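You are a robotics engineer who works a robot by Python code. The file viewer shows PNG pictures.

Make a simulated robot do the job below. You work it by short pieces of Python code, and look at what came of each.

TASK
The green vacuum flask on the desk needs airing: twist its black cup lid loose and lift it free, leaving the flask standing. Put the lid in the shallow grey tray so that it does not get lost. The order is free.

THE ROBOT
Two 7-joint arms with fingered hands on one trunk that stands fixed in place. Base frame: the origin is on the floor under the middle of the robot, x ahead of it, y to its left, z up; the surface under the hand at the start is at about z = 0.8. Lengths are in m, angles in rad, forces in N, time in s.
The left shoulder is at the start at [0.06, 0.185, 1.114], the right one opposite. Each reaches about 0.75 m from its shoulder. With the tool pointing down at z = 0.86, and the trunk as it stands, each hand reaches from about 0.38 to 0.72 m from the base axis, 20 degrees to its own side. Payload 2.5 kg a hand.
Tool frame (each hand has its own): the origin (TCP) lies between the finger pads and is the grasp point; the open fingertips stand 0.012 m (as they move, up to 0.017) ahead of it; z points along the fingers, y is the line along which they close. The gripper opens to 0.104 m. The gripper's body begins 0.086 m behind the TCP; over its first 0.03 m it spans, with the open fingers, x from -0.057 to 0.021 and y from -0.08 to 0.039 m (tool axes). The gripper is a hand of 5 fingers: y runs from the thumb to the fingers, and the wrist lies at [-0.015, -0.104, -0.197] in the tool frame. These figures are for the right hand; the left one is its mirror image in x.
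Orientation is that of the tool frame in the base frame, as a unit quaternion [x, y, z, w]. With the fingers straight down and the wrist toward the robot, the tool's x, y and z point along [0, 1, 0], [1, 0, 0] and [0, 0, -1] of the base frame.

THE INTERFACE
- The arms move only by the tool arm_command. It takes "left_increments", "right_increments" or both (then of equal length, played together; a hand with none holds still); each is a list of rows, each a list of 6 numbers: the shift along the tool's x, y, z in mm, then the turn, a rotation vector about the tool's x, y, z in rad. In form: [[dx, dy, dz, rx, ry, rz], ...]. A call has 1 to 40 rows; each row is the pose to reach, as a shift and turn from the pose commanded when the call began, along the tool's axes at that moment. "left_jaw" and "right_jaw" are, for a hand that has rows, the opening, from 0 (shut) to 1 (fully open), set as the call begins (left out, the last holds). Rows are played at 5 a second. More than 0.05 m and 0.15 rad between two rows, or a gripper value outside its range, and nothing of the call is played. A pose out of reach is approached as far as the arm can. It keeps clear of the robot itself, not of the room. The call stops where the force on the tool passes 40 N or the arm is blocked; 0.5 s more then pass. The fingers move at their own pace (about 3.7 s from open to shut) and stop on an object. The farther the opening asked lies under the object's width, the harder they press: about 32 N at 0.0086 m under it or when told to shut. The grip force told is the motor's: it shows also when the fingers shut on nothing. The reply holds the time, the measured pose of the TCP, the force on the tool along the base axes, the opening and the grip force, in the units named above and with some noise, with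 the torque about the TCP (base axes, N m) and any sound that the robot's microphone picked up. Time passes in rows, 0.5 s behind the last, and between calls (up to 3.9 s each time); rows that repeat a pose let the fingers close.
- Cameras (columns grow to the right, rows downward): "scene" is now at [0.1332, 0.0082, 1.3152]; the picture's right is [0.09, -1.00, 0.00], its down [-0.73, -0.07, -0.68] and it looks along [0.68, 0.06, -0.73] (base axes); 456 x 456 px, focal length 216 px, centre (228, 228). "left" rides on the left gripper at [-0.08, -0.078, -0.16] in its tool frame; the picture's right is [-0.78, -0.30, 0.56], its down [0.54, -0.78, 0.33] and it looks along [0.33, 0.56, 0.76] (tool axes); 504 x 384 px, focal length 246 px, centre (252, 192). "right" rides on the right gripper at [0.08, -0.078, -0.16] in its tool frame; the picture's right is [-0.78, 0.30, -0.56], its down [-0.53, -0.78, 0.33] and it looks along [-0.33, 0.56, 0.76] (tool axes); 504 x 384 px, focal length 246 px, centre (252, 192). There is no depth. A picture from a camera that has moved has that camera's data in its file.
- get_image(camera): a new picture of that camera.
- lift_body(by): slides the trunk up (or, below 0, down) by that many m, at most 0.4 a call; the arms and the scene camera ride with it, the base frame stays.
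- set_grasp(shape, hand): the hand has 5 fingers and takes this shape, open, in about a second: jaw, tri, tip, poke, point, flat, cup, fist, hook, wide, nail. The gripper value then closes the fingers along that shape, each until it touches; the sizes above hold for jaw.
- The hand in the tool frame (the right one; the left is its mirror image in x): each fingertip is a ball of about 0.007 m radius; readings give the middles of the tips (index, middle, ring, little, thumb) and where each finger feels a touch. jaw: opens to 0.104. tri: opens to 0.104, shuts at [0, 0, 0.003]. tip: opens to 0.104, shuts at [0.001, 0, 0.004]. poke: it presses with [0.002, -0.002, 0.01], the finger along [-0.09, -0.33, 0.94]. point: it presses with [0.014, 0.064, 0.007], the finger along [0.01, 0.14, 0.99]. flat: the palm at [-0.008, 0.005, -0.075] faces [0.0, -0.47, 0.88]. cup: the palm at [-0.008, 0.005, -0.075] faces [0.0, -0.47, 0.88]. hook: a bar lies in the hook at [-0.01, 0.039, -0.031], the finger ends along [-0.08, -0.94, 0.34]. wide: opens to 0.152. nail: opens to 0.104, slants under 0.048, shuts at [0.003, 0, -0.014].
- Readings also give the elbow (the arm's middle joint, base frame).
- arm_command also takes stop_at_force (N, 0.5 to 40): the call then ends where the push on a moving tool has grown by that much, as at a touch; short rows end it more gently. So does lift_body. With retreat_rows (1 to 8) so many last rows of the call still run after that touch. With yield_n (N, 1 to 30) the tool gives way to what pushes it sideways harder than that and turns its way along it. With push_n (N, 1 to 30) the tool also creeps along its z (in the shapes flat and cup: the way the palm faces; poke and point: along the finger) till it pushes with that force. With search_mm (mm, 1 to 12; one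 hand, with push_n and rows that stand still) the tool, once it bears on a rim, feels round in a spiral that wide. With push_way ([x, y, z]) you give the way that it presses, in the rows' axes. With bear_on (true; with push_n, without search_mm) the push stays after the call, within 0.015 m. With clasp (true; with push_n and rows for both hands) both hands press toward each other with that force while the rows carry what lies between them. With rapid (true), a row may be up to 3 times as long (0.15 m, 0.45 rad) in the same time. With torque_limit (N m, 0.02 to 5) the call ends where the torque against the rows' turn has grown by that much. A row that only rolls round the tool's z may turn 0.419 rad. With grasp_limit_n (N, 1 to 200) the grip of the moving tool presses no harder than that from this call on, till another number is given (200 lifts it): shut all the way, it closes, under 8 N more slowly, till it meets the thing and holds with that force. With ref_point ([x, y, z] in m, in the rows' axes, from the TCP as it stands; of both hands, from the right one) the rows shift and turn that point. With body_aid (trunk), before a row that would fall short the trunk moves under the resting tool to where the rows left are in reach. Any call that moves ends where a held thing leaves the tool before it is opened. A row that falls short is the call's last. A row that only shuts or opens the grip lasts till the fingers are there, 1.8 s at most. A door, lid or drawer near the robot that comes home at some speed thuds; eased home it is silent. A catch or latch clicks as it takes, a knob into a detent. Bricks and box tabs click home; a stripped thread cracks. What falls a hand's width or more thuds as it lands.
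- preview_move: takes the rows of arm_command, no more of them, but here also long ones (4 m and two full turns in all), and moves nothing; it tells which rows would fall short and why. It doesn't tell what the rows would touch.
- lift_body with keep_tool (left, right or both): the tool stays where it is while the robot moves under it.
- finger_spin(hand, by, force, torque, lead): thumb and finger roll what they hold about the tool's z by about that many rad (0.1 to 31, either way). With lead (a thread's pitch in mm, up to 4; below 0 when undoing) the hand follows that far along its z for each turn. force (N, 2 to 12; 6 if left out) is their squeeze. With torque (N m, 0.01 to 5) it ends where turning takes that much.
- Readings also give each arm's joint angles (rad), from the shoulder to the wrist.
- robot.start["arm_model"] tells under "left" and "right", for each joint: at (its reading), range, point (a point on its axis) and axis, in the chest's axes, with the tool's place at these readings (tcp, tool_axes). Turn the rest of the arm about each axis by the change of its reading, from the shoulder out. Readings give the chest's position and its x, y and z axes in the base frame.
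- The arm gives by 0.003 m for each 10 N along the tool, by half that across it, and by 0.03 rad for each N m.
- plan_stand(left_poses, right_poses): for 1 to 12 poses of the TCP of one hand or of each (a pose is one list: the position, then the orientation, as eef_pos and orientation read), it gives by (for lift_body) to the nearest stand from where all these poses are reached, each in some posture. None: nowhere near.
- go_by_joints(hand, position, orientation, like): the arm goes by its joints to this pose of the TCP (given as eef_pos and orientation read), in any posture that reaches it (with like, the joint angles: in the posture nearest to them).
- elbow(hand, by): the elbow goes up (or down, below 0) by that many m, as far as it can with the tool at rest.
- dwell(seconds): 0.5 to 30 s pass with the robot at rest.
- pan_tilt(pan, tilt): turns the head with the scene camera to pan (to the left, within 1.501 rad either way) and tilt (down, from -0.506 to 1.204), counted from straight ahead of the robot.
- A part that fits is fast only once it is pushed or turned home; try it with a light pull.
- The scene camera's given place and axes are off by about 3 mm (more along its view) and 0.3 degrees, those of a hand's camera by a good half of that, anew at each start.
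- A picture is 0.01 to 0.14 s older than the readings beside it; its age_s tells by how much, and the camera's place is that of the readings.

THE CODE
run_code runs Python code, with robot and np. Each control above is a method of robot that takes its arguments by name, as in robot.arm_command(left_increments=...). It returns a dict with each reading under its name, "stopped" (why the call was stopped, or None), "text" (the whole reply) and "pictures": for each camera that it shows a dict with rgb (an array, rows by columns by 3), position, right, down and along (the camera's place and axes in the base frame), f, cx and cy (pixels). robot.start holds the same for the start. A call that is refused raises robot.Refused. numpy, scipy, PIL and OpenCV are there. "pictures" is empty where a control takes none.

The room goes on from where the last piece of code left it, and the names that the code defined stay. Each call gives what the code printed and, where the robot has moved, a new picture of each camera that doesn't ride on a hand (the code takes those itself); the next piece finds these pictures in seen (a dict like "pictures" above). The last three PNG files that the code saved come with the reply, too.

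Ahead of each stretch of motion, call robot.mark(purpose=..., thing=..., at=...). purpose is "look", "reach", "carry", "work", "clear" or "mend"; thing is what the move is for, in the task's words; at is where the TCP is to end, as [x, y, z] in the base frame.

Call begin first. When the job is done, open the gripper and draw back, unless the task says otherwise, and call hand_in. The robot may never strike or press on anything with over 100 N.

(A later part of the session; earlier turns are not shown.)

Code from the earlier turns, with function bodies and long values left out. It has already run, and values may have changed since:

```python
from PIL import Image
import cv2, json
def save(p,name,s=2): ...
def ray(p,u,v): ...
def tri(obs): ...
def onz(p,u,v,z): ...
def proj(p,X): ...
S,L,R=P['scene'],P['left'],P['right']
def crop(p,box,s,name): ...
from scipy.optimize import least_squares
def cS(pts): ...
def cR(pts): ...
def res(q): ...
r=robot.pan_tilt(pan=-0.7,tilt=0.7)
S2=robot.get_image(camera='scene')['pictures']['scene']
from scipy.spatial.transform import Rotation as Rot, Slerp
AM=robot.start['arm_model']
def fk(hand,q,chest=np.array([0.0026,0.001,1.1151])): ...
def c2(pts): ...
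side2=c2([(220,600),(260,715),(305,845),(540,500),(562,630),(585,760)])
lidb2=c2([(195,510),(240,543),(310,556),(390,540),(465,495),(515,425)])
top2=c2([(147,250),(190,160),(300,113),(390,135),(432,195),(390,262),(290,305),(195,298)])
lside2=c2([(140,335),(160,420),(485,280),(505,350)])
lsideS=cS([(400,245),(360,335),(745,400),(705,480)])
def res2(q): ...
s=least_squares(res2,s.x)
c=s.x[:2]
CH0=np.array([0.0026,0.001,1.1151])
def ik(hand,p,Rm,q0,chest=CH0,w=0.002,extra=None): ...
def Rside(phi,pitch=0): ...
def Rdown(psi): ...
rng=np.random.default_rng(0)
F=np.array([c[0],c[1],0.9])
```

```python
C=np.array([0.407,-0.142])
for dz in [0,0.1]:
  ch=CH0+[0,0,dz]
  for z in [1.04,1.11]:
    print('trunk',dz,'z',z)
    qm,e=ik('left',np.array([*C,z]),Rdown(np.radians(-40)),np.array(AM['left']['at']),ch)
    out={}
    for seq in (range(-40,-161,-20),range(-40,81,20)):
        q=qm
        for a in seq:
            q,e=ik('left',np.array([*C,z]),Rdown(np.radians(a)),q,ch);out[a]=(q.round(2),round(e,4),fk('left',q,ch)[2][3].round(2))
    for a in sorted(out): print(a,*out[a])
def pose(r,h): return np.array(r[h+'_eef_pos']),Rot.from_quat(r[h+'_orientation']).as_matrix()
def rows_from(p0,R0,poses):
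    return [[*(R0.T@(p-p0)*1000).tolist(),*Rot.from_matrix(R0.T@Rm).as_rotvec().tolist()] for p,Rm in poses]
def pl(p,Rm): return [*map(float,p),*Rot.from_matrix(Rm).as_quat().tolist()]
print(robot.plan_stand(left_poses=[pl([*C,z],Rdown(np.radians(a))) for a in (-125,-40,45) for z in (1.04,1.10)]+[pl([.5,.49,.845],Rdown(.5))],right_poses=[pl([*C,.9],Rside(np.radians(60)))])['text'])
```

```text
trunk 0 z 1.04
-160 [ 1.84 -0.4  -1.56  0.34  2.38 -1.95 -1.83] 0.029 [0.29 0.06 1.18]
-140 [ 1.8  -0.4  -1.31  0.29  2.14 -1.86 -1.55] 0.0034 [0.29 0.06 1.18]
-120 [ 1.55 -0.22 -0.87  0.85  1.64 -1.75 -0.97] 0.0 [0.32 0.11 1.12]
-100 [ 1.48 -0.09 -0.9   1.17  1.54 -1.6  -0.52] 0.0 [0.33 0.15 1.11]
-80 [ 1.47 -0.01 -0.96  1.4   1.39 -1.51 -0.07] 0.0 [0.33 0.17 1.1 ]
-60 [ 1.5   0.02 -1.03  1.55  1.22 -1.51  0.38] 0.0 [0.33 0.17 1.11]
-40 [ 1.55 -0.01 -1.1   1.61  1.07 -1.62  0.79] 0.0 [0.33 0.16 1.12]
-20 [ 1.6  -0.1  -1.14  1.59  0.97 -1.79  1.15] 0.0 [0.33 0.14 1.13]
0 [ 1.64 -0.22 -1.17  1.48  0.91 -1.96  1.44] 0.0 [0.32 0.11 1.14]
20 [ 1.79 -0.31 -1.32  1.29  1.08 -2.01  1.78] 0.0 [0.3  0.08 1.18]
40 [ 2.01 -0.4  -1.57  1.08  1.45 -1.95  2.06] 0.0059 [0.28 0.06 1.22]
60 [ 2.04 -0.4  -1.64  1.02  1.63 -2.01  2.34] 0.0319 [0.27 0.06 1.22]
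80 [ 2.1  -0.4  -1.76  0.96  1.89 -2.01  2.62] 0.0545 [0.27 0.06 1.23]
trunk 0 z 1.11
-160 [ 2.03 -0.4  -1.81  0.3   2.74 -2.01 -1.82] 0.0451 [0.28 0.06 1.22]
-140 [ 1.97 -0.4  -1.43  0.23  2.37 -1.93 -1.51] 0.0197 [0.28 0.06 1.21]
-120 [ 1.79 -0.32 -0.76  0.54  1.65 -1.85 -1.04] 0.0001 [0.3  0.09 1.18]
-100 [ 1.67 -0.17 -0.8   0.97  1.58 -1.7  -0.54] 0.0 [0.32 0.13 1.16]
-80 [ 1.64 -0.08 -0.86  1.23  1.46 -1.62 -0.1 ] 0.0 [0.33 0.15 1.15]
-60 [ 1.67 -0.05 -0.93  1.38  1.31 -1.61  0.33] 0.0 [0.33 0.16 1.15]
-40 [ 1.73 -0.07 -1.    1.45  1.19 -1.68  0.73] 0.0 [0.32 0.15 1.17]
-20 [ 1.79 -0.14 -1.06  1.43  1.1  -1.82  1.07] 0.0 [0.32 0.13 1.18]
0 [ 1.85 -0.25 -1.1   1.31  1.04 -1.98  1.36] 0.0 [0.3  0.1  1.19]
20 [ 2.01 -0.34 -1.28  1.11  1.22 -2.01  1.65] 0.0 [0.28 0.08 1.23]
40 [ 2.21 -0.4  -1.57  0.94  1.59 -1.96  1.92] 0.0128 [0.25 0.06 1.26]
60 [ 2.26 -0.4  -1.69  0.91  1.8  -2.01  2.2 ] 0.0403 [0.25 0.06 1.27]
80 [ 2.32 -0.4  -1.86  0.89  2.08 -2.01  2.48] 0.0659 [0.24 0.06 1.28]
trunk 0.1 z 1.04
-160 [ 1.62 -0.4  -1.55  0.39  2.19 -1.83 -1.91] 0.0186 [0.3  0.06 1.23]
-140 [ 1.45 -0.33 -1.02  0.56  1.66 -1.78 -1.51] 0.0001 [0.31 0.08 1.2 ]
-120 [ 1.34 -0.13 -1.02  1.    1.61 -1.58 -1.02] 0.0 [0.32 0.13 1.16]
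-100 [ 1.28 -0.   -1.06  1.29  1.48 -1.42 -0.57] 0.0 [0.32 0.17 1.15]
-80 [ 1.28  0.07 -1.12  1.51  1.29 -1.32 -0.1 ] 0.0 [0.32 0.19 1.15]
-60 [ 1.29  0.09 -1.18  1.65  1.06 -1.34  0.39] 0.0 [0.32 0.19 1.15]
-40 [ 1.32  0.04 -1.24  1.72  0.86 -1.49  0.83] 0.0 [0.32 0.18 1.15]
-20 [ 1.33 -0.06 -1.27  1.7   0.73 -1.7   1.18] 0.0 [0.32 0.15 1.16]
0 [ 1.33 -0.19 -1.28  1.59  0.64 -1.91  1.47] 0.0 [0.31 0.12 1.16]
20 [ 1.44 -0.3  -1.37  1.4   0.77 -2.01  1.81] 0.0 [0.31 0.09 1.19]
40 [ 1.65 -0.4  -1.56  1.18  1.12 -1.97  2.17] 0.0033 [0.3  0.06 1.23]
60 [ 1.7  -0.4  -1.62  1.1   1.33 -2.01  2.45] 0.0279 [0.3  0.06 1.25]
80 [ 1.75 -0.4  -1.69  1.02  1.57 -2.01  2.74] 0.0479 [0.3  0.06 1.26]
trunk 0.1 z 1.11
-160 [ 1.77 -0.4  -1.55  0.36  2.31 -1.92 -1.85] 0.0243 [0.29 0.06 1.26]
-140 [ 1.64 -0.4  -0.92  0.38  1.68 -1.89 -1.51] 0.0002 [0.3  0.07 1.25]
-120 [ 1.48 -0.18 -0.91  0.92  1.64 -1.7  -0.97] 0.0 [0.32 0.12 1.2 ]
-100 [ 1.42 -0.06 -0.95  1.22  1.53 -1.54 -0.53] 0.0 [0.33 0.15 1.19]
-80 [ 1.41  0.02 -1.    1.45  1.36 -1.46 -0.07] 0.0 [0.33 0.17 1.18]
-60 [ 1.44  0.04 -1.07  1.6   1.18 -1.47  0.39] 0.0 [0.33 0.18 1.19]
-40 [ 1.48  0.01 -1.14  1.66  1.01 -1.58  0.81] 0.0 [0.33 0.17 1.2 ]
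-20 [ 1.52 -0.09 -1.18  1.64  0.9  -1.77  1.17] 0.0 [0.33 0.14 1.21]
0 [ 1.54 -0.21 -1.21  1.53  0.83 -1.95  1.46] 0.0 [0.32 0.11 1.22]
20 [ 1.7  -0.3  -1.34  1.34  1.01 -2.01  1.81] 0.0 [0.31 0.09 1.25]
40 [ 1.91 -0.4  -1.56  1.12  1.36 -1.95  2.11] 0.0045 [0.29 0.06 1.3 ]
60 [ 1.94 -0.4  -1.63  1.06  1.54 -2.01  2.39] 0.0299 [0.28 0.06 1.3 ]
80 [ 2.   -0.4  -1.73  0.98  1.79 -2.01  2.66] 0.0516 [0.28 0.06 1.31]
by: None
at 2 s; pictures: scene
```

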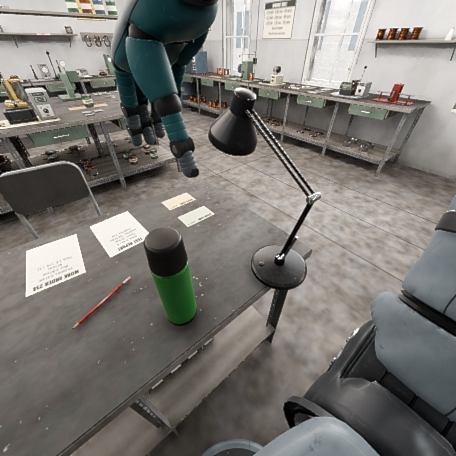

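```python
st=r
pL0,RL0=pose(st,'left');pR0,RR0=pose(st,'right')
RL0=Rdown(0);RR0=Rdown(0)
for a0,a1 in [(-120,20),(-110,10),(-100,0)]:
    print(a0,a1,robot.plan_stand(left_poses=[pl([*C,z],Rdown(np.radians(a))) for a in (a0,-40,a1) for z in (1.04,1.10)]+[pl([.5,.49,.845],Rdown(.5))],right_poses=[pl([*C,.9],Rside(np.radians(60)))])['text'])
poses=[(np.array([*C,1.12]),Rdown(np.radians(-105))),(np.array([*C,1.04]),Rdown(np.radians(-110))),(np.array([*C,1.04]),Rdown(np.radians(-120))),(np.array([*C,1.04]),Rdown(np.radians(-130)))]+[(np.array([*C,1.04]),Rdown(np.radians(a))) for a in range(-120,41,10)]
pv=robot.preview_move(left_increments=rows_from(pL0,RL0,poses));print(pv['text'],pv.keys())
RG=Rside(np.radians(60));G=np.array([*C,.9])
poses=[(G-RG[:,2]*.10+[0,0,.08],RG),(G-RG[:,2]*.07,RG),(G,RG)]
pv=robot.preview_move(right_increments=rows_from(pR0,RR0,poses));print(pv['text'])
```

```text
-120 20 by: None
-110 10 by: None
-100 0 by: 0.1
left hand would fall short: row 17, 18, 19, 20, 21 (row 17: the arm would meet the other arm; short by 0.0 m and 0.192 rad; no clear posture reaches the last pose from here; it does with the tool turned by [-0.401, -0.332, 0.0] rad about the base axes; with body_aid the robot looks for a place from which the rows are in reach)
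left fingertips at the last pose, as now bent (base frame): [[0.453, -0.109, 1.038], [0.443, -0.096, 1.037], [0.433, -0.082, 1.041], [0.421, -0.072, 1.06], [0.36, -0.18, 1.039]] dict_keys(['stopped', 'text', 'left hand would fall short', 'left fingertips at the last pose, as now bent (base frame)', 'pictures'])
right hand would fall short: row 1 (row 1: joint 4 at its end (1 is at the shoulder); short by 0.105 m and 0.646 rad; another posture of the arm reaches the last pose; with body_aid the robot looks for a place from which the rows are in reach)
right fingertips at the last pose, as now bent (base frame): [[0.458, -0.167, 0.908], [0.459, -0.167, 0.891], [0.457, -0.17, 0.874], [0.446, -0.186, 0.859], [0.356, -0.109, 0.902]]
at 2 s; pictures: scene
```

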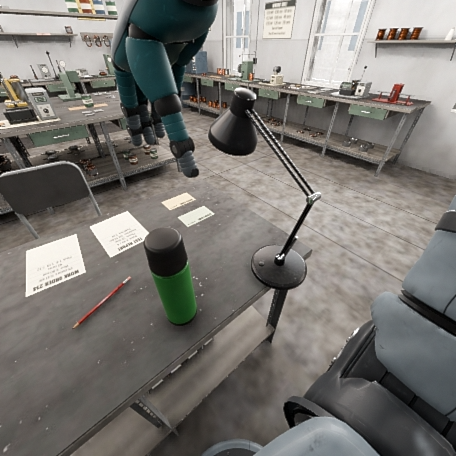

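```python
robot.mark(purpose='reach',thing='green vacuum flask',at=[0.407,-0.142,0.9])
r=robot.lift_body(by=0.1,keep_tool='both');print(r['stopped'])
r=robot.set_grasp(shape='tri',hand='left');print(r['text'])
```

```text
None
time_s: 4.7
left_eef_pos: [0.4655, 0.2617, 1.199]
left_orientation: [0.706, 0.708, 0.0, -0.001]
left_wrist_force: [-0.9, 0.1, -0.3]
left_ft_torque: [0.01, 0.0, 0.0]
left_width: 0.1019
left_grip_force: 0.0
left_shape: tri
left_fingertips: [[-0.0093, 0.0577, 0.0027], [0.0088, 0.0587, 0.0038], [0.0258, -0.0072, -0.0521], [0.0362, -0.0092, -0.0558], [0.0003, -0.0596, 0.0022]]
left_joint angles: [1.545, 0.997, -0.796, 1.785, 1.264, -1.815, 0.614]
left_elbow: [0.2205, 0.4064, 1.2258]
right_eef_pos: [0.3514, -0.15, 1.2366]
right_orientation: [0.707, 0.707, 0.001, 0.0]
right_wrist_force: [0.8, 0.6, -0.2]
right_ft_torque: [-0.03, -0.01, -0.01]
right_width: 0.1037
right_grip_force: 0.0
right_shape: jaw
right_fingertips: [[0.0064, 0.0584, 0.0031], [-0.0116, 0.0592, 0.0041], [-0.0286, 0.0586, 0.0001], [-0.0434, 0.0573, -0.0193], [0.0003, -0.0592, 0.0014]]
right_joint angles: [-0.058, 2.358, 0.803, 2.14, -1.107, 1.22, -2.1]
right_elbow: [0.0833, -0.3661, 1.4154]
trunk travel left (down, up): [-0.769, 0.081]
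chest position: [0.0026, 0.0008, 1.2144]
chest axes: [[1.0, 0.0, -0.0028], [0.0, 1.0, -0.0004], [0.0028, 0.0004, 1.0]]
head pan, tilt: [-0.698, 0.7]
at 5 s; pictures: scene
```

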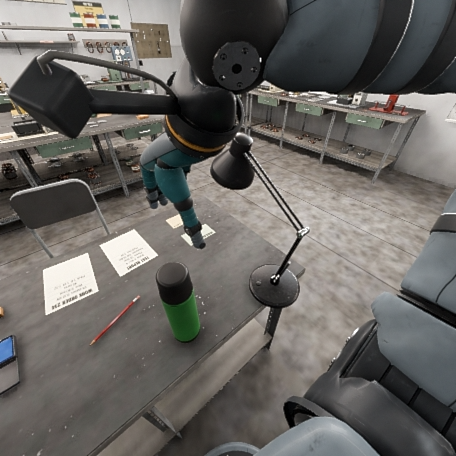

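```python
st=r;CH=np.array(st['chest position'])
L1=robot.get_image(camera='left')['pictures']['left'];crop(L1,(130,120,350,350),4,'a.png')
def bez(Ps,t):
    Ps=[np.array(p,float) for p in Ps]
    while len(Ps)>1: Ps=[(1-t)*a+t*b for a,b in zip(Ps[:-1],Ps[1:])]
    return Ps[0]
def ss(t): t=np.clip(t,0,1);return t*t*(3-2*t)
def slerp(A,B,t): return A@Rot.from_rotvec(Rot.from_matrix(A.T@B).as_rotvec()*t).as_matrix()
pR0=np.array([.352,-.1508,1.236]);pL0=np.array([.4655,.2617,1.199])
pre=G-RG[:,2]*.075
def rpath(s): return bez([pR0,[.41,-.22,1.16],[.39,-.27,.93],pre],s),slerp(RR0,RG,min(1,s/.92))
handpts=np.array([[0,-.06,.002],[0,-.06,-.03],[0,-.05,-.08],[.006,.059,.003],[-.043,.057,-.019],[-.028,.06,0],[0,.065,-.03],[-.05,.03,-.08],[.08,-.078,-.16],[-.015,-.104,-.197],[-.015,-.05,-.13]])
def segd(X,a,b):
    a=np.array(a);b=np.array(b);t=np.clip((X-a)@(b-a)/((b-a)@(b-a)),0,1);return np.linalg.norm(X-a-t[:,None]*(b-a),axis=1)
def lampd(X): return min(segd(X,[.35,-.443,.82],[.295,-.441,1.075]).min(),segd(X,[.295,-.441,1.075],[.51,-.44,1.21]).min(),segd(X,[.58,-.44,1.13],[.52,-.44,1.23]).min()-.07)
q=np.array(st['right_joint angles'])
for s_ in np.linspace(0,1,21):
    p,Rm=rpath(s_);q,e=ik('right',p,Rm,q,CH);pts=fk('right',q,CH)[2];X=p+handpts@Rm.T
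    print(round(s_,2),p.round(3),q.round(2),round(e,4),'el',pts[3].round(2),'wr',pts[5].round(2),'flask',round(segd(X,[*C,.8],[*C,1.05]).min()-.0375,3),'lamp',round(lampd(np.vstack([X,pts[3:6]])),3))
N=22
Rposes=[rpath(ss((i+1)/N)) for i in range(N)]
print(robot.preview_move(right_increments=rows_from(pR0,RR0,Rposes+[(G,RG)]))['text'])
```

```text
0.0 [ 0.352 -0.151  1.236] [-0.07  2.36  0.8   2.13 -1.12  1.21 -2.11] 0.0 el [ 0.09 -0.36  1.41] wr [ 0.25 -0.17  1.43] flask 0.146 lamp 0.201
0.05 [ 0.36  -0.161  1.223] [-0.07  2.26  0.74  2.18 -1.19  1.16 -2.07] 0.0 el [ 0.09 -0.38  1.4 ] wr [ 0.25 -0.19  1.42] flask 0.136 lamp 0.186
0.1 [ 0.367 -0.171  1.209] [-0.06  2.15  0.68  2.23 -1.27  1.11 -2.03] 0.0 el [ 0.08 -0.4   1.37] wr [ 0.25 -0.21  1.4 ] flask 0.125 lamp 0.172
0.15 [ 0.373 -0.18   1.193] [-0.05  2.02  0.61  2.28 -1.37  1.07 -1.99] 0.0 el [ 0.08 -0.42  1.34] wr [ 0.25 -0.24  1.37] flask 0.114 lamp 0.159
0.2 [ 0.378 -0.189  1.175] [-0.04  1.88  0.54  2.32 -1.48  1.06 -1.96] 0.0 el [ 0.08 -0.44  1.3 ] wr [ 0.25 -0.26  1.35] flask 0.102 lamp 0.144
0.25 [ 0.382 -0.198  1.156] [-0.04  1.69  0.49  2.36 -1.6   1.09 -1.96] 0.0 el [ 0.08 -0.45  1.25] wr [ 0.25 -0.28  1.32] flask 0.091 lamp 0.134
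0.3 [ 0.385 -0.205  1.136] [-0.09  1.46  0.51  2.38 -1.71  1.14 -1.99] 0.0 el [ 0.08 -0.45  1.19] wr [ 0.25 -0.29  1.29] flask 0.081 lamp 0.129
0.35 [ 0.388 -0.212  1.115] [-0.18  1.26  0.56  2.39 -1.8   1.15 -2.06] 0.0 el [ 0.06 -0.45  1.14] wr [ 0.25 -0.31  1.26] flask 0.074 lamp 0.129
0.4 [ 0.389 -0.219  1.094] [-0.27  1.1   0.59  2.39 -1.85  1.11 -2.14] 0.0 el [ 0.05 -0.43  1.1 ] wr [ 0.24 -0.32  1.23] flask 0.067 lamp 0.129
0.45 [ 0.39  -0.224  1.072] [-0.35  0.96  0.6   2.36 -1.87  1.04 -2.23] 0.0 el [ 0.03 -0.41  1.07] wr [ 0.24 -0.34  1.19] flask 0.063 lamp 0.125
0.5 [ 0.39  -0.228  1.051] [-0.41  0.84  0.59  2.33 -1.86  0.96 -2.34] 0.0 el [ 0.01 -0.39  1.05] wr [ 0.23 -0.35  1.16] flask 0.063 lamp 0.128
0.55 [ 0.39  -0.232  1.03 ] [-0.46  0.73  0.56  2.27 -1.81  0.88 -2.46] 0.0 el [-0.01 -0.37  1.03] wr [ 0.23 -0.36  1.12] flask 0.064 lamp 0.118
0.6 [ 0.389 -0.234  1.009] [-0.49  0.64  0.54  2.21 -1.74  0.81 -2.59] 0.0 el [-0.02 -0.35  1.02] wr [ 0.22 -0.36  1.09] flask 0.064 lamp 0.108
0.65 [ 0.388 -0.236  0.99 ] [-0.5   0.54  0.51  2.14 -1.64  0.77 -2.74] 0.0 el [-0.03 -0.33  1.01] wr [ 0.22 -0.37  1.05] flask 0.064 lamp 0.111
0.7 [ 0.386 -0.236  0.971] [-0.49  0.45  0.49  2.06 -1.53  0.76 -2.9 ] 0.0 el [-0.04 -0.31  0.99] wr [ 0.21 -0.37  1.02] flask 0.064 lamp 0.113
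0.75 [ 0.384 -0.235  0.954] [-0.38  0.21  0.58  1.98 -1.56  0.96 -3.  ] 0.0022 el [-0.02 -0.25  0.96] wr [ 0.21 -0.36  0.99] flask 0.063 lamp 0.117
0.8 [ 0.381 -0.232  0.939] [-0.36  0.12  0.61  1.95 -1.57  0.99 -3.  ] 0.0156 el [-0.02 -0.23  0.96] wr [ 0.2  -0.36  0.98] flask 0.062 lamp 0.123
0.85 [ 0.378 -0.228  0.926] [-0.34  0.03  0.64  1.92 -1.57  1.03 -3.  ] 0.0276 el [-0.01 -0.21  0.95] wr [ 0.2  -0.35  0.96] flask 0.061 lamp 0.128
0.9 [ 0.376 -0.223  0.915] [-0.31 -0.05  0.68  1.89 -1.57  1.08 -3.  ] 0.038 el [-0.01 -0.18  0.95] wr [ 0.19 -0.34  0.95] flask 0.059 lamp 0.136
0.95 [ 0.373 -0.216  0.906] [-0.31 -0.08  0.68  1.89 -1.57  1.08 -3.  ] 0.045 el [-0.01 -0.17  0.95] wr [ 0.19 -0.34  0.94] flask 0.058 lamp 0.144
1.0 [ 0.369 -0.207  0.9  ] [-0.34 -0.08  0.64  1.9  -1.57  1.04 -3.  ] 0.0493 el [-0.02 -0.17  0.95] wr [ 0.19 -0.33  0.94] flask 0.056 lamp 0.152
right hand would fall short: row 15, 16, 17, 18, 19, 20, 21, 22, 23 (row 15: joint 7 at its end (1 is at the shoulder); short by 0.004 m and 0.017 rad; another posture of the arm reaches the last pose; with body_aid the robot looks for a place from which the rows are in reach)
right fingertips at the last pose, as now bent (base frame): [[0.458, -0.167, 0.907], [0.459, -0.167, 0.89], [0.457, -0.17, 0.873], [0.446, -0.186, 0.858], [0.356, -0.11, 0.901]]
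at 5 s; pictures: scene, a.png
```

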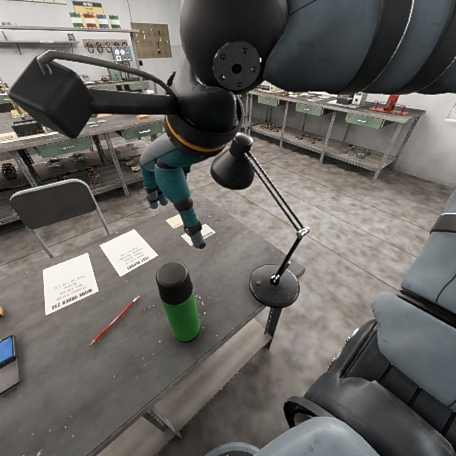

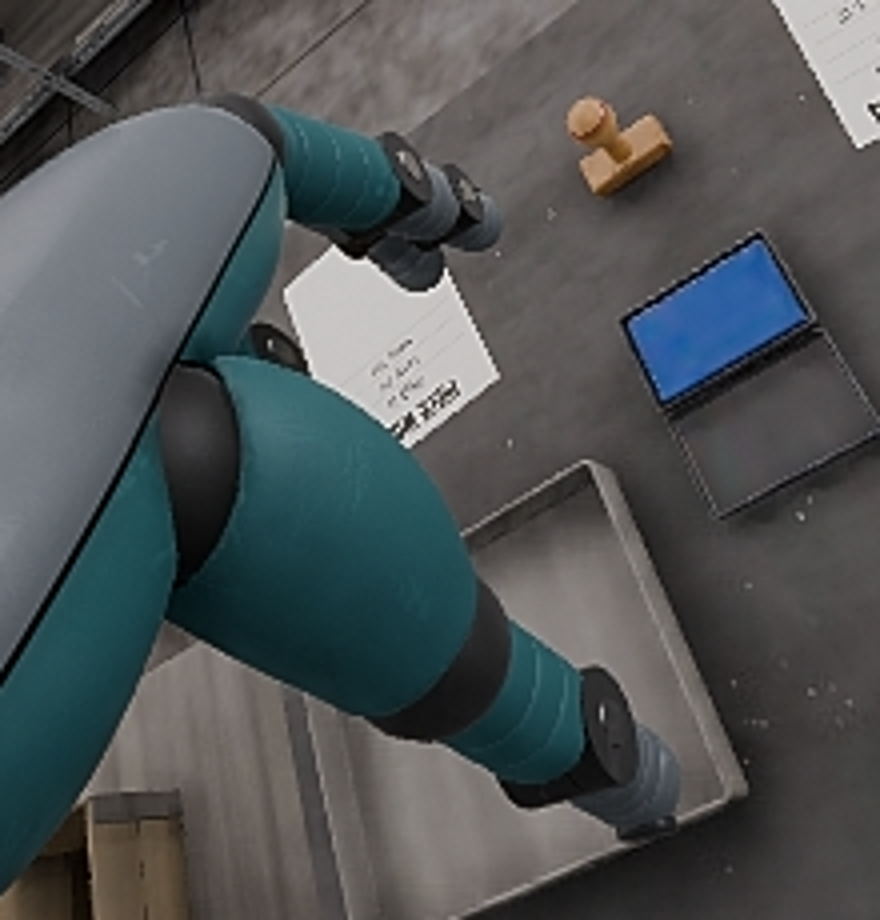

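```python
qR=np.array(st['right_joint angles'])
for ph in [60,70,80]:
  for pit in [0,12]:
    Rg=Rside(np.radians(ph),np.radians(pit));g=np.array([*C,.93])
    print('phi',ph,'pitch',pit)
    for back in [.07,0]:
        for q2 in [0.3,0.6,0.9]:
            o=[]
            for seed in ([-.3,q2,.2,1.8,-1.3,.6,-2.6],[-.3,q2,.2,1.8,-2.5,-.5,-1.5]):
                q,e=ik('right',g-Rg[:,2]*back,Rg,np.array(seed),CH,w=2e-4,extra=lambda q,pts:[.05*(q[1]-q2)])
                o.append(str(q.round(2)) if e<1e-3 and abs(q[1]-q2)<.05 else '-')
            print('  ',back,q2,*o)
```

```text
phi 60 pitch 0
   0.07 0.3 - -
   0.07 0.6 - -
   0.07 0.9 - [-0.57  0.9  -0.23  1.83 -2.48 -0.54 -1.58]
   0 0.3 - -
   0 0.6 - [-0.41  0.61 -0.22  1.86 -2.86 -0.28 -1.4 ]
   0 0.9 - [-0.24  0.9  -0.6   1.85 -2.   -0.51 -2.07]
phi 60 pitch 12
   0.07 0.3 [-0.58  0.29  0.36  2.06 -1.45  0.57 -3.  ] -
   0.07 0.6 - -
   0.07 0.9 - [-0.72  0.9   0.02  2.06 -2.43 -0.19 -1.71]
   0 0.3 [-0.46  0.3   0.09  2.02 -1.73  0.38 -2.82] [-0.46  0.3   0.09  2.02 -1.73  0.38 -2.82]
   0 0.6 [-0.46  0.6  -0.12  2.02 -1.89  0.07 -2.48] [-0.46  0.6  -0.12  2.02 -1.89  0.07 -2.48]
   0 0.9 [-0.35  0.9  -0.4   2.02 -1.42 -0.26 -2.76] [-0.35  0.9  -0.4   2.02 -1.42 -0.26 -2.76]
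phi 70 pitch 0
   0.07 0.3 - -
   0.07 0.6 - -
   0.07 0.9 - -
   0 0.3 - -
   0 0.6 - -
   0 0.9 - [-0.21  0.9  -0.51  1.76 -2.61 -0.45 -1.44]
phi 70 pitch 12
   0.07 0.3 - -
   0.07 0.6 - -
   0.07 0.9 - -
   0 0.3 [-0.36  0.3   0.18  1.92 -1.55  0.66 -2.99] -
   0 0.6 - -
   0 0.9 - [-0.31  0.91 -0.33  1.92 -2.86 -0.15 -1.29]
phi 80 pitch 0
   0.07 0.3 - -
   0.07 0.6 - -
   0.07 0.9 - -
   0 0.3 - -
   0 0.6 - -
   0 0.9 - -
phi 80 pitch 12
   0.07 0.3 - -
   0.07 0.6 - -
   0.07 0.9 - -
   0 0.3 - -
   0 0.6 - -
   0 0.9 - -
at 5 s; pictures: none, as the robot has not moved
```

```python
cands={}
for ph in [35,45,55]:
  Rg=Rside(np.radians(ph));g=np.array([*C,.92])
  for back in [.075,.10]:
    for q2 in [0.8,1.0,1.15]:
        q,e=ik('right',g-Rg[:,2]*back,Rg,np.array([-.4,q2,-.3,1.9,-1.9,-.6,-2.1]),CH,w=2e-4,extra=lambda q,pts:[.05*(q[1]-q2)])
        qg,eg=ik('right',g,Rg,q,CH)
        fl=[];la=[];path=[]
        for t in np.linspace(0,1,41):
            p,Rm,pts=fk('right',qR+(q-qR)*t,CH);X=p+handpts@Rm.T;path.append(p)
            fl.append(segd(X,[*C,.8],[*C,1.06]).min()-.0375);la.append(lampd(np.vstack([X,pts[3:6]])))
        path=np.array(path);cands[ph,back,q2]=(q,path)
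        print(ph,back,q2,q.round(2),round(e,4),'->',qg.round(2),'flask',round(min(fl),3),np.argmin(fl),'lamp',round(min(la),3),'mid',path[20].round(2),'len',np.linalg.norm(np.diff(path,axis=0),axis=1).sum().round(2))
```

```text
35 0.075 0.8 [-0.54  0.8  -0.6   2.   -1.69 -0.95 -2.55] 0.0 -> [-0.31  0.61 -0.64  1.92 -1.57 -0.82 -2.77] flask 0.009 30 lamp 0.093 mid [ 0.47 -0.21  1.1 ] len 0.44
35 0.075 1.0 [-0.18  1.   -1.1   2.   -1.5  -1.27 -2.56] 0.0 -> [-0.01  0.81 -1.07  1.92 -1.38 -1.14 -2.73] flask 0.008 32 lamp 0.086 mid [ 0.47 -0.22  1.11] len 0.46
35 0.075 1.15 [ 0.2   1.05 -1.57  2.   -1.38 -1.48 -2.53] 0.0011 -> [ 0.33  0.88 -1.5   1.92 -1.24 -1.38 -2.66] flask 0.009 33 lamp 0.073 mid [ 0.48 -0.24  1.11] len 0.48
35 0.1 0.8 [-0.68  0.8  -0.5   2.01 -1.79 -0.94 -2.46] 0.0 -> [-0.36  0.55 -0.56  1.92 -1.61 -0.75 -2.76] flask 0.014 21 lamp 0.092 mid [ 0.46 -0.21  1.09] len 0.45
35 0.1 1.0 [-0.41  1.   -0.89  2.01 -1.61 -1.21 -2.5 ] 0.0 -> [-0.14  0.75 -0.89  1.92 -1.44 -1.02 -2.75] flask 0.017 29 lamp 0.093 mid [ 0.47 -0.21  1.1 ] len 0.46
35 0.1 1.15 [ 0.14  1.1  -1.57  2.01 -1.44 -1.51 -2.49] 0.0006 -> [ 0.31  0.88 -1.48  1.92 -1.24 -1.36 -2.66] flask 0.023 32 lamp 0.075 mid [ 0.48 -0.24  1.11] len 0.48
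45 0.075 0.8 [-0.63  0.8  -0.35  1.95 -1.96 -0.68 -2.23] 0.0 -> [-0.42  0.56 -0.39  1.9  -1.86 -0.47 -2.48] flask 0.025 32 lamp 0.08 mid [ 0.47 -0.22  1.1 ] len 0.46
45 0.075 1.0 [-0.45  1.   -0.66  1.95 -1.74 -0.91 -2.32] 0.0 -> [-0.25  0.78 -0.7   1.9  -1.61 -0.74 -2.56] flask 0.021 32 lamp 0.083 mid [ 0.48 -0.22  1.1 ] len 0.45
45 0.075 1.15 [-0.02  1.15 -1.23  1.95 -1.56 -1.17 -2.35] 0.0 -> [ 0.12  0.95 -1.2   1.9  -1.42 -1.04 -2.54] flask 0.023 34 lamp 0.069 mid [ 0.48 -0.24  1.11] len 0.47
45 0.1 0.8 [-0.75  0.8  -0.26  1.94 -2.07 -0.69 -2.1 ] 0.0 -> [-0.45  0.47 -0.3   1.9  -2.01 -0.37 -2.4 ] flask 0.035 22 lamp 0.077 mid [ 0.48 -0.23  1.1 ] len 0.47
45 0.1 1.0 [-0.61  1.   -0.52  1.94 -1.85 -0.9  -2.22] 0.0 -> [-0.32  0.71 -0.59  1.9  -1.68 -0.65 -2.55] flask 0.028 22 lamp 0.08 mid [ 0.48 -0.22  1.1 ] len 0.47
45 0.1 1.15 [-0.34  1.15 -0.91  1.94 -1.69 -1.1  -2.27] 0.0 -> [-0.1   0.88 -0.91  1.9  -1.52 -0.88 -2.56] flask 0.034 31 lamp 0.078 mid [ 0.48 -0.23  1.1 ] len 0.47
55 0.075 0.8 [-0.62  0.8  -0.2   1.85 -2.43 -0.53 -1.7 ] 0.0 -> [-0.42  0.58 -0.27  1.85 -2.47 -0.31 -1.83] flask 0.04 36 lamp 0.042 mid [ 0.5  -0.26  1.12] len 0.52
55 0.075 1.0 [-0.51  1.   -0.45  1.85 -2.08 -0.7  -1.94] 0.0 -> [-0.33  0.75 -0.48  1.85 -2.03 -0.46 -2.16] flask 0.036 35 lamp 0.056 mid [ 0.49 -0.24  1.11] len 0.49
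55 0.075 1.15 [-0.28  1.15 -0.81  1.85 -1.87 -0.88 -2.05] 0.0 -> [-0.13  0.93 -0.8   1.85 -1.75 -0.68 -2.29] flask 0.035 35 lamp 0.055 mid [ 0.49 -0.25  1.11] len 0.49
55 0.1 0.8 [-0.71  0.8  -0.1   1.83 -2.55 -0.57 -1.56] 0.0 -> [-0.43  0.54 -0.23  1.85 -2.62 -0.28 -1.7 ] flask 0.06 36 lamp 0.035 mid [ 0.5  -0.27  1.13] len 0.54
55 0.1 1.0 [-0.64  1.   -0.33  1.83 -2.19 -0.72 -1.82] 0.0 -> [-0.37  0.68 -0.38  1.85 -2.18 -0.39 -2.05] flask 0.053 34 lamp 0.052 mid [ 0.5  -0.25  1.12] len 0.51
55 0.1 1.15 [-0.48  1.15 -0.61  1.83 -1.98 -0.88 -1.94] 0.0 -> [-0.24  0.85 -0.63  1.85 -1.87 -0.57 -2.24] flask 0.051 34 lamp 0.056 mid [ 0.49 -0.25  1.11] len 0.5
at 5 s; pictures: none, as the robot has not moved
```

```python
def mkpath(ph,frac,P1,P2,pit=0,z=.92,back=.075,phmid=None):
    Rg=Rside(np.radians(ph),np.radians(pit));g=np.array([*C,z]);pre=g-Rg[:,2]*back
    def f(s):
        Rm=slerp(RR0,Rg,min(1,s/frac))
        if phmid: Rm=Rot.from_rotvec([0,0,np.radians(phmid)*np.sin(np.pi*s)]).as_matrix()@Rm
        return bez([pR0,P1,P2,pre],s),Rm
    return f,g,Rg
def sim(f,g,Rg,verbose=False):
    q=qR.copy();fl=[];la=[];es=[];Q=[]
    for s_ in np.linspace(0,1,21):
        p,Rm=f(s_);q,e=ik('right',p,Rm,q,CH);pts=fk('right',q,CH)[2];X=p+handpts@Rm.T;Q.append(q)
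        fl.append(segd(X,[*C,.8],[*C,1.06]).min()-.0375);la.append(lampd(np.vstack([X,pts[3:6]])));es.append(e)
        if verbose: print(round(s_,2),p.round(3),q.round(2),round(e,4),pts[3].round(2),pts[5].round(2),round(fl[-1],3),round(la[-1],3))
    return q.round(2),round(max(es),3),round(min(fl),3),round(min(la),3),np.array(Q)[:,3].max().round(2)
for ph in [30,45]:
  for pit in [0,15]:
    for frac in [.55,.92]:
      for phmid in [0,20]:
        f,g,Rg=mkpath(ph,frac,[.46,-.23,1.2],[.42,-.29,.93],pit,phmid=phmid)
        pv=robot.preview_move(right_increments=rows_from(pR0,RR0,[f((i+1)/20) for i in range(20)]+[(g,Rg)]))
        print(ph,pit,frac,phmid,sim(f,g,Rg),pv['text'].split('\n')[0][:130])
```

```text
30 0 0.55 0 (array([-0.78, -0.02,  0.02,  2.01, -2.86, -0.35, -1.83]), np.float64(0.018), np.float64(0.011), np.float64(0.119), np.float64(2.51)) right hand would fall short: row 6, 7, 8, 9, 10, 11, 12, 13, 14, 15, 16, 17, 18, 19, 20, 21 (row 6: joint 4 at its end (1 is at th
30 0 0.55 20 (array([-0.74,  0.32, -0.22,  2.01, -2.08, -0.58, -2.46]), np.float64(0.035), np.float64(0.03), np.float64(0.109), np.float64(2.37)) every row is in reach
30 0 0.92 0 (array([-0.78,  0.01,  0.  ,  2.01, -2.77, -0.36, -1.91]), np.float64(0.0), np.float64(0.03), np.float64(0.114), np.float64(2.49)) every row is in reach
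30 0 0.92 20 (array([-0.74,  0.33, -0.23,  2.01, -2.06, -0.59, -2.47]), np.float64(0.032), np.float64(0.041), np.float64(0.098), np.float64(2.24)) every row is in reach
30 15 0.55 0 (array([-0.84, -0.17,  0.09,  2.32, -2.86,  0.12, -2.06]), np.float64(0.023), np.float64(0.011), np.float64(0.118), np.float64(2.51)) right hand would fall short: row 6, 7, 8, 9, 10, 11, 12, 13, 14, 15, 16, 17, 18, 19, 20, 21 (row 6: joint 4 at its end (1 is at th
30 15 0.55 20 (array([-0.83, -0.2 ,  0.11,  2.32, -2.6 ,  0.13, -2.34]), np.float64(0.0), np.float64(0.03), np.float64(0.109), np.float64(2.39)) right hand would fall short: row 21 (row 21: the arm would meet the robot's body; short by 0.075 m and 0.0 rad; another posture of
30 15 0.92 0 (array([-0.84, -0.17,  0.09,  2.32, -2.86,  0.12, -2.06]), np.float64(0.0), np.float64(0.029), np.float64(0.113), np.float64(2.51)) right hand would fall short: row 21 (row 21: the arm would meet the robot's body; short by 0.07 m and 0.0 rad; another posture of 
30 15 0.92 20 (array([-0.83, -0.22,  0.11,  2.32, -2.52,  0.14, -2.43]), np.float64(0.0), np.float64(0.04), np.float64(0.099), np.float64(2.32)) right hand would fall short: row 21 (row 21: the arm would meet the robot's body; short by 0.075 m and 0.0 rad; another posture of
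45 0 0.55 0 (array([-0.71,  0.57, -0.13,  1.95, -2.33, -0.47, -1.98]), np.float64(0.0), np.float64(0.026), np.float64(0.117), np.float64(2.46)) every row is in reach
45 0 0.55 20 (array([-0.63, -0.07,  0.37,  2.13, -1.57,  0.49, -3.  ]), np.float64(0.044), np.float64(0.047), np.float64(0.074), np.float64(2.24)) right hand would fall short: row 16, 17, 18, 19, 20, 21 (row 16: joint 7 at its end (1 is at the shoulder); short by 0.017 m and 0
45 0 0.92 0 (array([-0.69,  0.66, -0.21,  1.95, -2.15, -0.54, -2.11]), np.float64(0.0), np.float64(0.044), np.float64(0.106), np.float64(2.37)) every row is in reach
45 0 0.92 20 (array([-0.63, -0.07,  0.37,  2.13, -1.57,  0.49, -3.  ]), np.float64(0.044), np.float64(0.051), np.float64(0.059), np.float64(2.17)) right hand would fall short: row 16, 17, 18, 19, 20, 21 (row 16: joint 7 at its end (1 is at the shoulder); short by 0.015 m and 0
45 15 0.55 0 (array([-0.79,  0.33,  0.15,  2.25, -2.56,  0.11, -1.98]), np.float64(0.0), np.float64(0.026), np.float64(0.116), np.float64(2.48)) every row is in reach
45 15 0.55 20 (array([-0.73,  0.06,  0.29,  2.25, -1.91,  0.36, -2.77]), np.float64(0.0), np.float64(0.047), np.float64(0.089), np.float64(2.25)) every row is in reach
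45 15 0.92 0 (array([-0.79,  0.31,  0.16,  2.25, -2.43,  0.12, -2.12]), np.float64(0.0), np.float64(0.043), np.float64(0.106), np.float64(2.39)) every row is in reach
45 15 0.92 20 (array([-0.75,  0.14,  0.24,  2.25, -1.97,  0.27, -2.66]), np.float64(0.0), np.float64(0.05), np.float64(0.081), np.float64(2.25)) every row is in reach
at 5 s; pictures: scene
```

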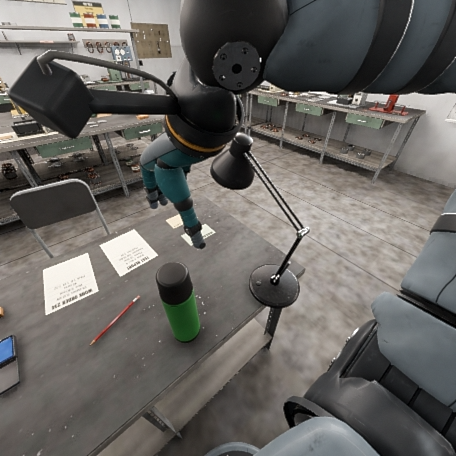

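```python
f,G,RG=mkpath(44,.88,[.45,-.23,1.19],[.41,-.29,.93],0,z=.915,back=.075)
print(sim(f,G,RG,True))
N=30
def lpath(s): return bez([pL0,[.46,.08,1.19],[.415,-.13,1.19],[*C,1.105]],s),Rdown(np.radians(-115)*s)
Rposes=[f(ss((i+1)/26)) for i in range(N)]
Lposes=[lpath(ss((i+1-4)/26)) for i in range(N)]
for ps,p0 in ((Rposes,(pR0,RR0)),(Lposes,(pL0,RL0))):
    a=[p0]+ps
    print(max(np.linalg.norm(x[0]-y[0]) for x,y in zip(a,a[1:])),max(Rot.from_matrix(x[1].T@y[1]).magnitude() for x,y in zip(a,a[1:])))
hl=handpts*[-1,1,1]
print([round(float(np.linalg.norm((a[0]+handpts@a[1].T)[:,None]-(b[0]+hl@b[1].T)[None],axis=2).min()),2) for a,b in zip(Rposes,Lposes)])
print(robot.preview_move(right_increments=rows_from(pR0,RR0,Rposes+[(G,RG)]*7),left_increments=rows_from(pL0,RL0,Lposes+[(np.array([*C,1.052]),Rdown(np.radians(a))) for a in (-125,-60,0,10,20,30,40)]))['text'])
```

```text
0.0 [ 0.352 -0.151  1.236] [-0.07  2.36  0.8   2.13 -1.12  1.21 -2.11] 0.0 [ 0.09 -0.36  1.41] [ 0.25 -0.17  1.43] 0.136 0.201
0.05 [ 0.366 -0.163  1.228] [-0.07  2.27  0.74  2.16 -1.2   1.15 -2.06] 0.0 [ 0.09 -0.38  1.4 ] [ 0.25 -0.19  1.42] 0.131 0.182
0.1 [ 0.377 -0.174  1.216] [-0.07  2.17  0.67  2.2  -1.29  1.1  -2.01] 0.0 [ 0.09 -0.4   1.38] [ 0.26 -0.21  1.4 ] 0.126 0.164
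0.15 [ 0.387 -0.185  1.202] [-0.06  2.06  0.61  2.25 -1.4   1.06 -1.95] 0.0 [ 0.08 -0.42  1.35] [ 0.26 -0.23  1.38] 0.12 0.149
0.2 [ 0.395 -0.195  1.186] [-0.05  1.92  0.54  2.29 -1.53  1.03 -1.89] 0.0 [ 0.08 -0.43  1.32] [ 0.26 -0.25  1.35] 0.106 0.134
0.25 [ 0.402 -0.204  1.169] [-0.04  1.75  0.48  2.33 -1.67  1.04 -1.85] 0.0 [ 0.08 -0.45  1.27] [ 0.26 -0.27  1.33] 0.09 0.12
0.3 [ 0.406 -0.213  1.149] [-0.07  1.54  0.47  2.37 -1.81  1.08 -1.85] 0.0 [ 0.08 -0.45  1.21] [ 0.25 -0.29  1.29] 0.074 0.113
0.35 [ 0.409 -0.221  1.129] [-0.15  1.33  0.51  2.4  -1.93  1.1  -1.89] 0.0 [ 0.07 -0.45  1.16] [ 0.25 -0.3   1.26] 0.061 0.113
0.4 [ 0.411 -0.228  1.107] [-0.25  1.14  0.55  2.41 -2.02  1.06 -1.94] 0.0 [ 0.05 -0.43  1.11] [ 0.24 -0.31  1.23] 0.052 0.119
0.45 [ 0.411 -0.234  1.086] [-0.35  0.99  0.56  2.41 -2.09  0.98 -2.  ] 0.0 [ 0.03 -0.42  1.08] [ 0.24 -0.32  1.19] 0.046 0.115
0.5 [ 0.411 -0.238  1.064] [-0.43  0.85  0.55  2.39 -2.13  0.87 -2.06] 0.0 [ 0.   -0.39  1.05] [ 0.23 -0.33  1.16] 0.046 0.117
0.55 [ 0.409 -0.241  1.042] [-0.5   0.73  0.52  2.35 -2.14  0.74 -2.14] 0.0 [-0.02 -0.37  1.04] [ 0.22 -0.33  1.12] 0.047 0.125
0.6 [ 0.406 -0.243  1.021] [-0.56  0.64  0.48  2.31 -2.11  0.59 -2.22] 0.0 [-0.04 -0.35  1.03] [ 0.21 -0.33  1.09] 0.047 0.125
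0.65 [ 0.401 -0.243  1.001] [-0.61  0.59  0.42  2.25 -2.04  0.43 -2.31] 0.0 [-0.05 -0.34  1.02] [ 0.2  -0.33  1.05] 0.047 0.12
0.7 [ 0.396 -0.242  0.982] [-0.68  0.61  0.32  2.18 -1.92  0.21 -2.4 ] 0.0 [-0.06 -0.35  1.03] [ 0.19 -0.33  1.02] 0.047 0.117
0.75 [ 0.391 -0.239  0.965] [-0.74  0.74  0.17  2.11 -1.94 -0.1  -2.29] 0.0 [-0.06 -0.37  1.05] [ 0.18 -0.32  0.99] 0.046 0.119
0.8 [ 0.384 -0.234  0.95 ] [-0.72  0.76  0.03  2.04 -2.01 -0.29 -2.19] 0.0 [-0.05 -0.37  1.05] [ 0.17 -0.31  0.96] 0.045 0.125
0.85 [ 0.377 -0.227  0.937] [-0.69  0.74 -0.09  1.98 -2.07 -0.43 -2.11] 0.0 [-0.05 -0.37  1.05] [ 0.16 -0.29  0.93] 0.045 0.135
0.9 [ 0.37  -0.218  0.926] [-0.67  0.7  -0.16  1.93 -2.11 -0.52 -2.07] 0.0 [-0.05 -0.36  1.04] [ 0.16 -0.28  0.91] 0.046 0.147
0.95 [ 0.361 -0.207  0.919] [-0.67  0.67 -0.2   1.92 -2.14 -0.54 -2.09] 0.0 [-0.06 -0.35  1.03] [ 0.15 -0.27  0.9 ] 0.051 0.159
1.0 [ 0.353 -0.194  0.915] [-0.68  0.64 -0.22  1.93 -2.16 -0.55 -2.12] 0.0 [-0.06 -0.34  1.03] [ 0.14 -0.26  0.9 ] 0.056 0.173
(array([-0.68,  0.64, -0.22,  1.93, -2.16, -0.55, -2.12]), np.float64(0.0), np.float64(0.045), np.float64(0.113), np.float64(2.41))
0.0257251127689818 0.11280590094761715
0.029184715158207877 0.1155674888183319
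[0.28, 0.28, 0.29, 0.3, 0.31, 0.32, 0.33, 0.33, 0.34, 0.35, 0.36, 0.37, 0.34, 0.33, 0.31, 0.29, 0.28, 0.27, 0.26, 0.25, 0.25, 0.24, 0.23, 0.22, 0.21, 0.2, 0.2, 0.19, 0.19, 0.19]
left hand would fall short: row 37 (row 37: the arm would meet the robot's body; short by 0.0 m and 0.14 rad; no clear posture reaches the last pose from here; it does with the tool turned by [-0.401, -0.332, 0.0] rad about the base axes; with body_aid the robot looks for a place from which the rows are in reach)
left fingertips at the last pose, as now bent (base frame): [[0.455, -0.112, 1.05], [0.444, -0.097, 1.049], [0.384, -0.128, 1.105], [0.375, -0.121, 1.108], [0.36, -0.18, 1.051]]
right fingertips at the last pose, as now bent (base frame): [[0.448, -0.181, 0.922], [0.45, -0.181, 0.905], [0.447, -0.183, 0.888], [0.432, -0.195, 0.873], [0.367, -0.097, 0.916]]
at 5 s; pictures: scene
```

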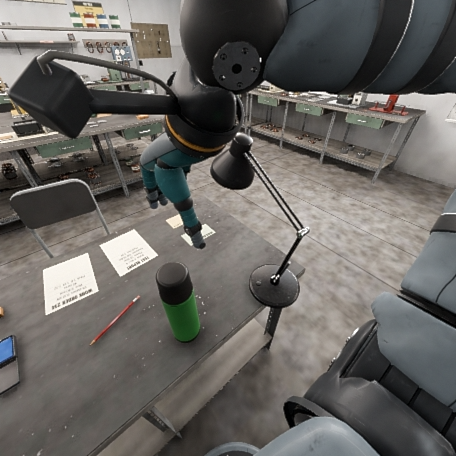

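```python
def lpath(s): return bez([pL0,[.46,.08,1.19],[.415,-.13,1.19],[*C,1.105]],s),Rdown(np.radians(-120)*s)
Lposes=[lpath(ss((i+1-4)/26)) for i in range(N)]
def show(r,hs=('left','right')):
    print('t',r['time_s'],'stopped:',r['stopped'])
    for l in r['text'].split('\n'):
        if not l.startswith(('time_s','chest axes','head','trunk')) and not any(l.startswith(h+'_') for h in ('left','right') if h not in hs): print(l)
robot.mark(purpose='reach',thing='green vacuum flask and its black cup lid',at=Rposes[-1][0].tolist())
r=robot.arm_command(right_increments=rows_from(pR0,RR0,Rposes),left_increments=rows_from(pL0,RL0,Lposes),left_jaw=1,right_jaw=1)
show(r)
cmd={'left':Lposes[-1],'right':Rposes[-1]}
for h in cmd:
    p,Rm=pose(r,h);print(h,(p-cmd[h][0]).round(4),Rot.from_matrix(Rm@cmd[h][1].T).as_rotvec().round(3))
L2=robot.get_image(camera='left')['pictures']['left'];R2=robot.get_image(camera='right')['pictures']['right']
def overlay(p,name,circ,s=2,box=None):
    im=Image.fromarray(p['rgb']);box=box or (0,0,im.width,im.height);im=im.crop(box);im=np.array(im.resize((im.width*s,im.height*s),Image.BICUBIC))
    a=np.linspace(0,2*np.pi,48,endpoint=False)
    for x,y,z,rad in circ:
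        for u,v in (proj(p,np.stack([x+rad*np.cos(a),y+rad*np.sin(a),z+0*a],1))-box[:2])*s: cv2.circle(im,(int(u),int(v)),1,(255,60,60),-1)
    Image.fromarray(im).save(name)
circ=[(*C,1.066,.0277),(*C,1.003,.0365),(*C,.915,.0374),(*C,.812,.0374)]
overlay(L2,'a.png',circ);overlay(R2,'b.png',circ)
```

```text
t 12.2 stopped: None
left_eef_pos: [0.405, -0.1436, 1.1057]
left_orientation: [0.966, -0.258, 0.0, -0.001]
left_wrist_force: [-0.5, -0.6, 0.0]
left_ft_torque: [0.02, 0.01, 0.0]
left_width: 0.1019
left_grip_force: 0.1
left_shape: tri
left_fingertips: [[-0.0093, 0.0577, 0.0027], [0.0088, 0.0587, 0.0038], [0.0251, -0.008, -0.0552], [0.0366, -0.0089, -0.062], [-0.0006, -0.0603, 0.0014]]
left_joint angles: [1.59, -0.089, -1.192, 0.981, 1.918, -1.538, -0.969]
left_elbow: [0.3278, 0.1418, 1.2259]
right_eef_pos: [0.3511, -0.1931, 0.9158]
right_orientation: [0.655, 0.263, 0.656, -0.265]
right_wrist_force: [-0.2, -0.2, 0.5]
right_ft_torque: [0.02, 0.02, 0.02]
right_width: 0.1037
right_grip_force: 0.0
right_shape: jaw
right_fingertips: [[0.0064, 0.0584, 0.0031], [-0.0116, 0.0592, 0.0041], [-0.0286, 0.0586, 0.0001], [-0.0434, 0.0573, -0.0193], [0.0003, -0.0592, 0.0014]]
right_joint angles: [-0.674, 0.695, -0.286, 1.943, -2.068, -0.623, -2.19]
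right_elbow: [-0.0559, -0.3539, 1.036]
left joints allow a turn about the tool's z of: [0.349, -2.618]
right joints allow a turn about the tool's z of: [0.349, -1.745]
chest position: [0.004, -0.002, 1.2137]
left [-0.002  -0.0016  0.0007] [ 0.002 -0.001  0.002]
right [-0.0019  0.001   0.0008] [ 0.003 -0.    -0.002]
at 12 s; pictures: scene, a.png, b.png
```

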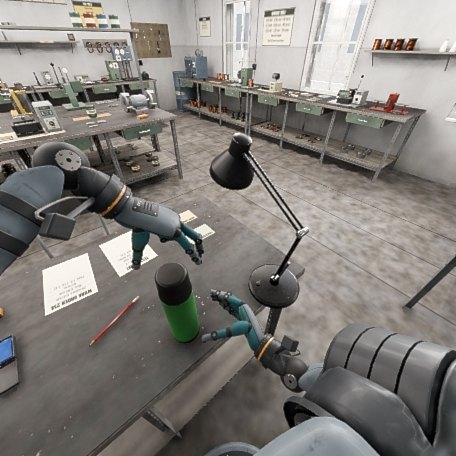

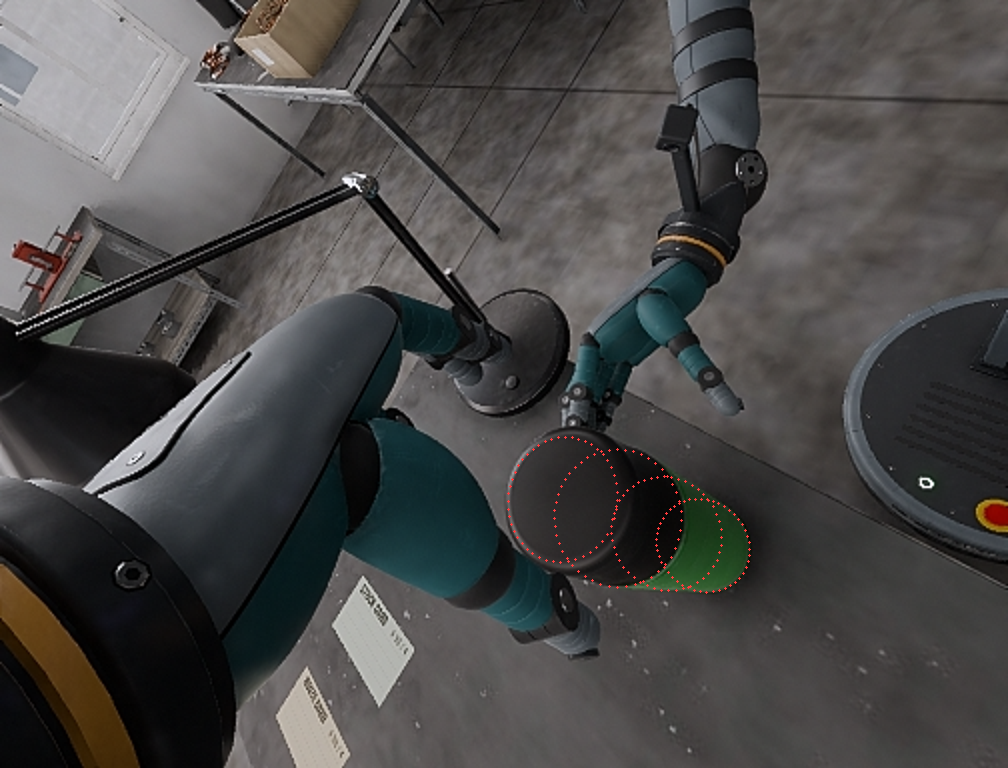

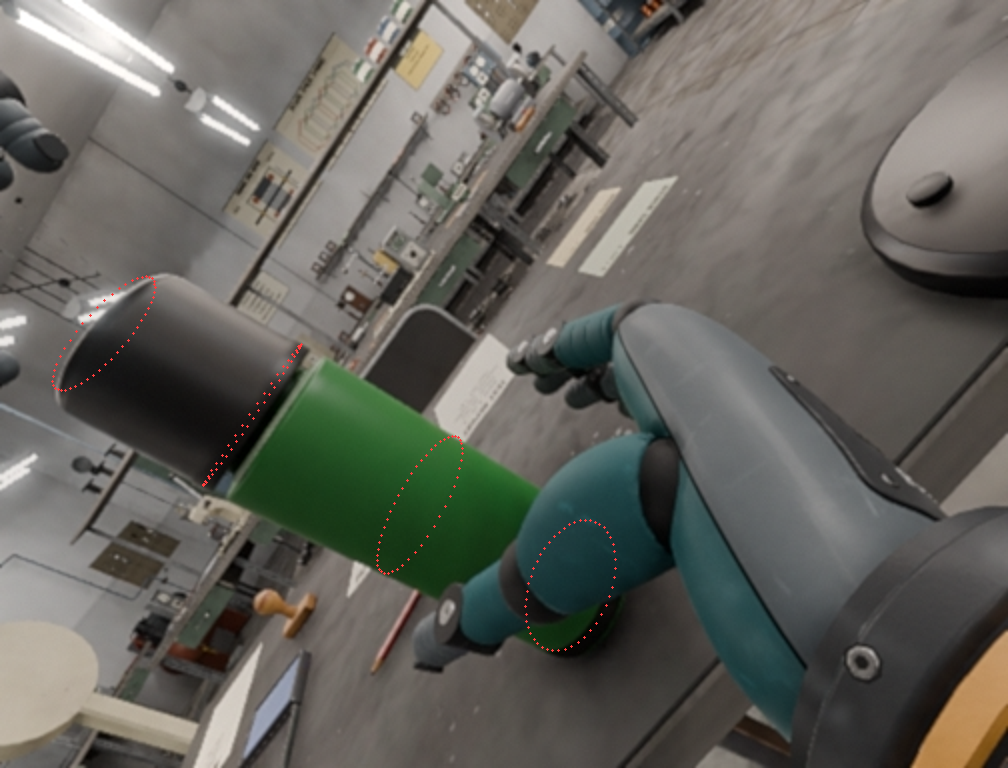

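```python
circ=[(*C,1.065,.0277),(*C,1.059,.0325),(*C,1.003,.0362),(*C,.988,.0374),(*C,.915,.0374),(*C,.81,.0374)]
overlay(L2,'a.png',circ,8,(240,200,390,310));overlay(R2,'b.png',circ,5,(10,120,270,320))
```

```text
at 12 s; pictures: a.png, b.png
```

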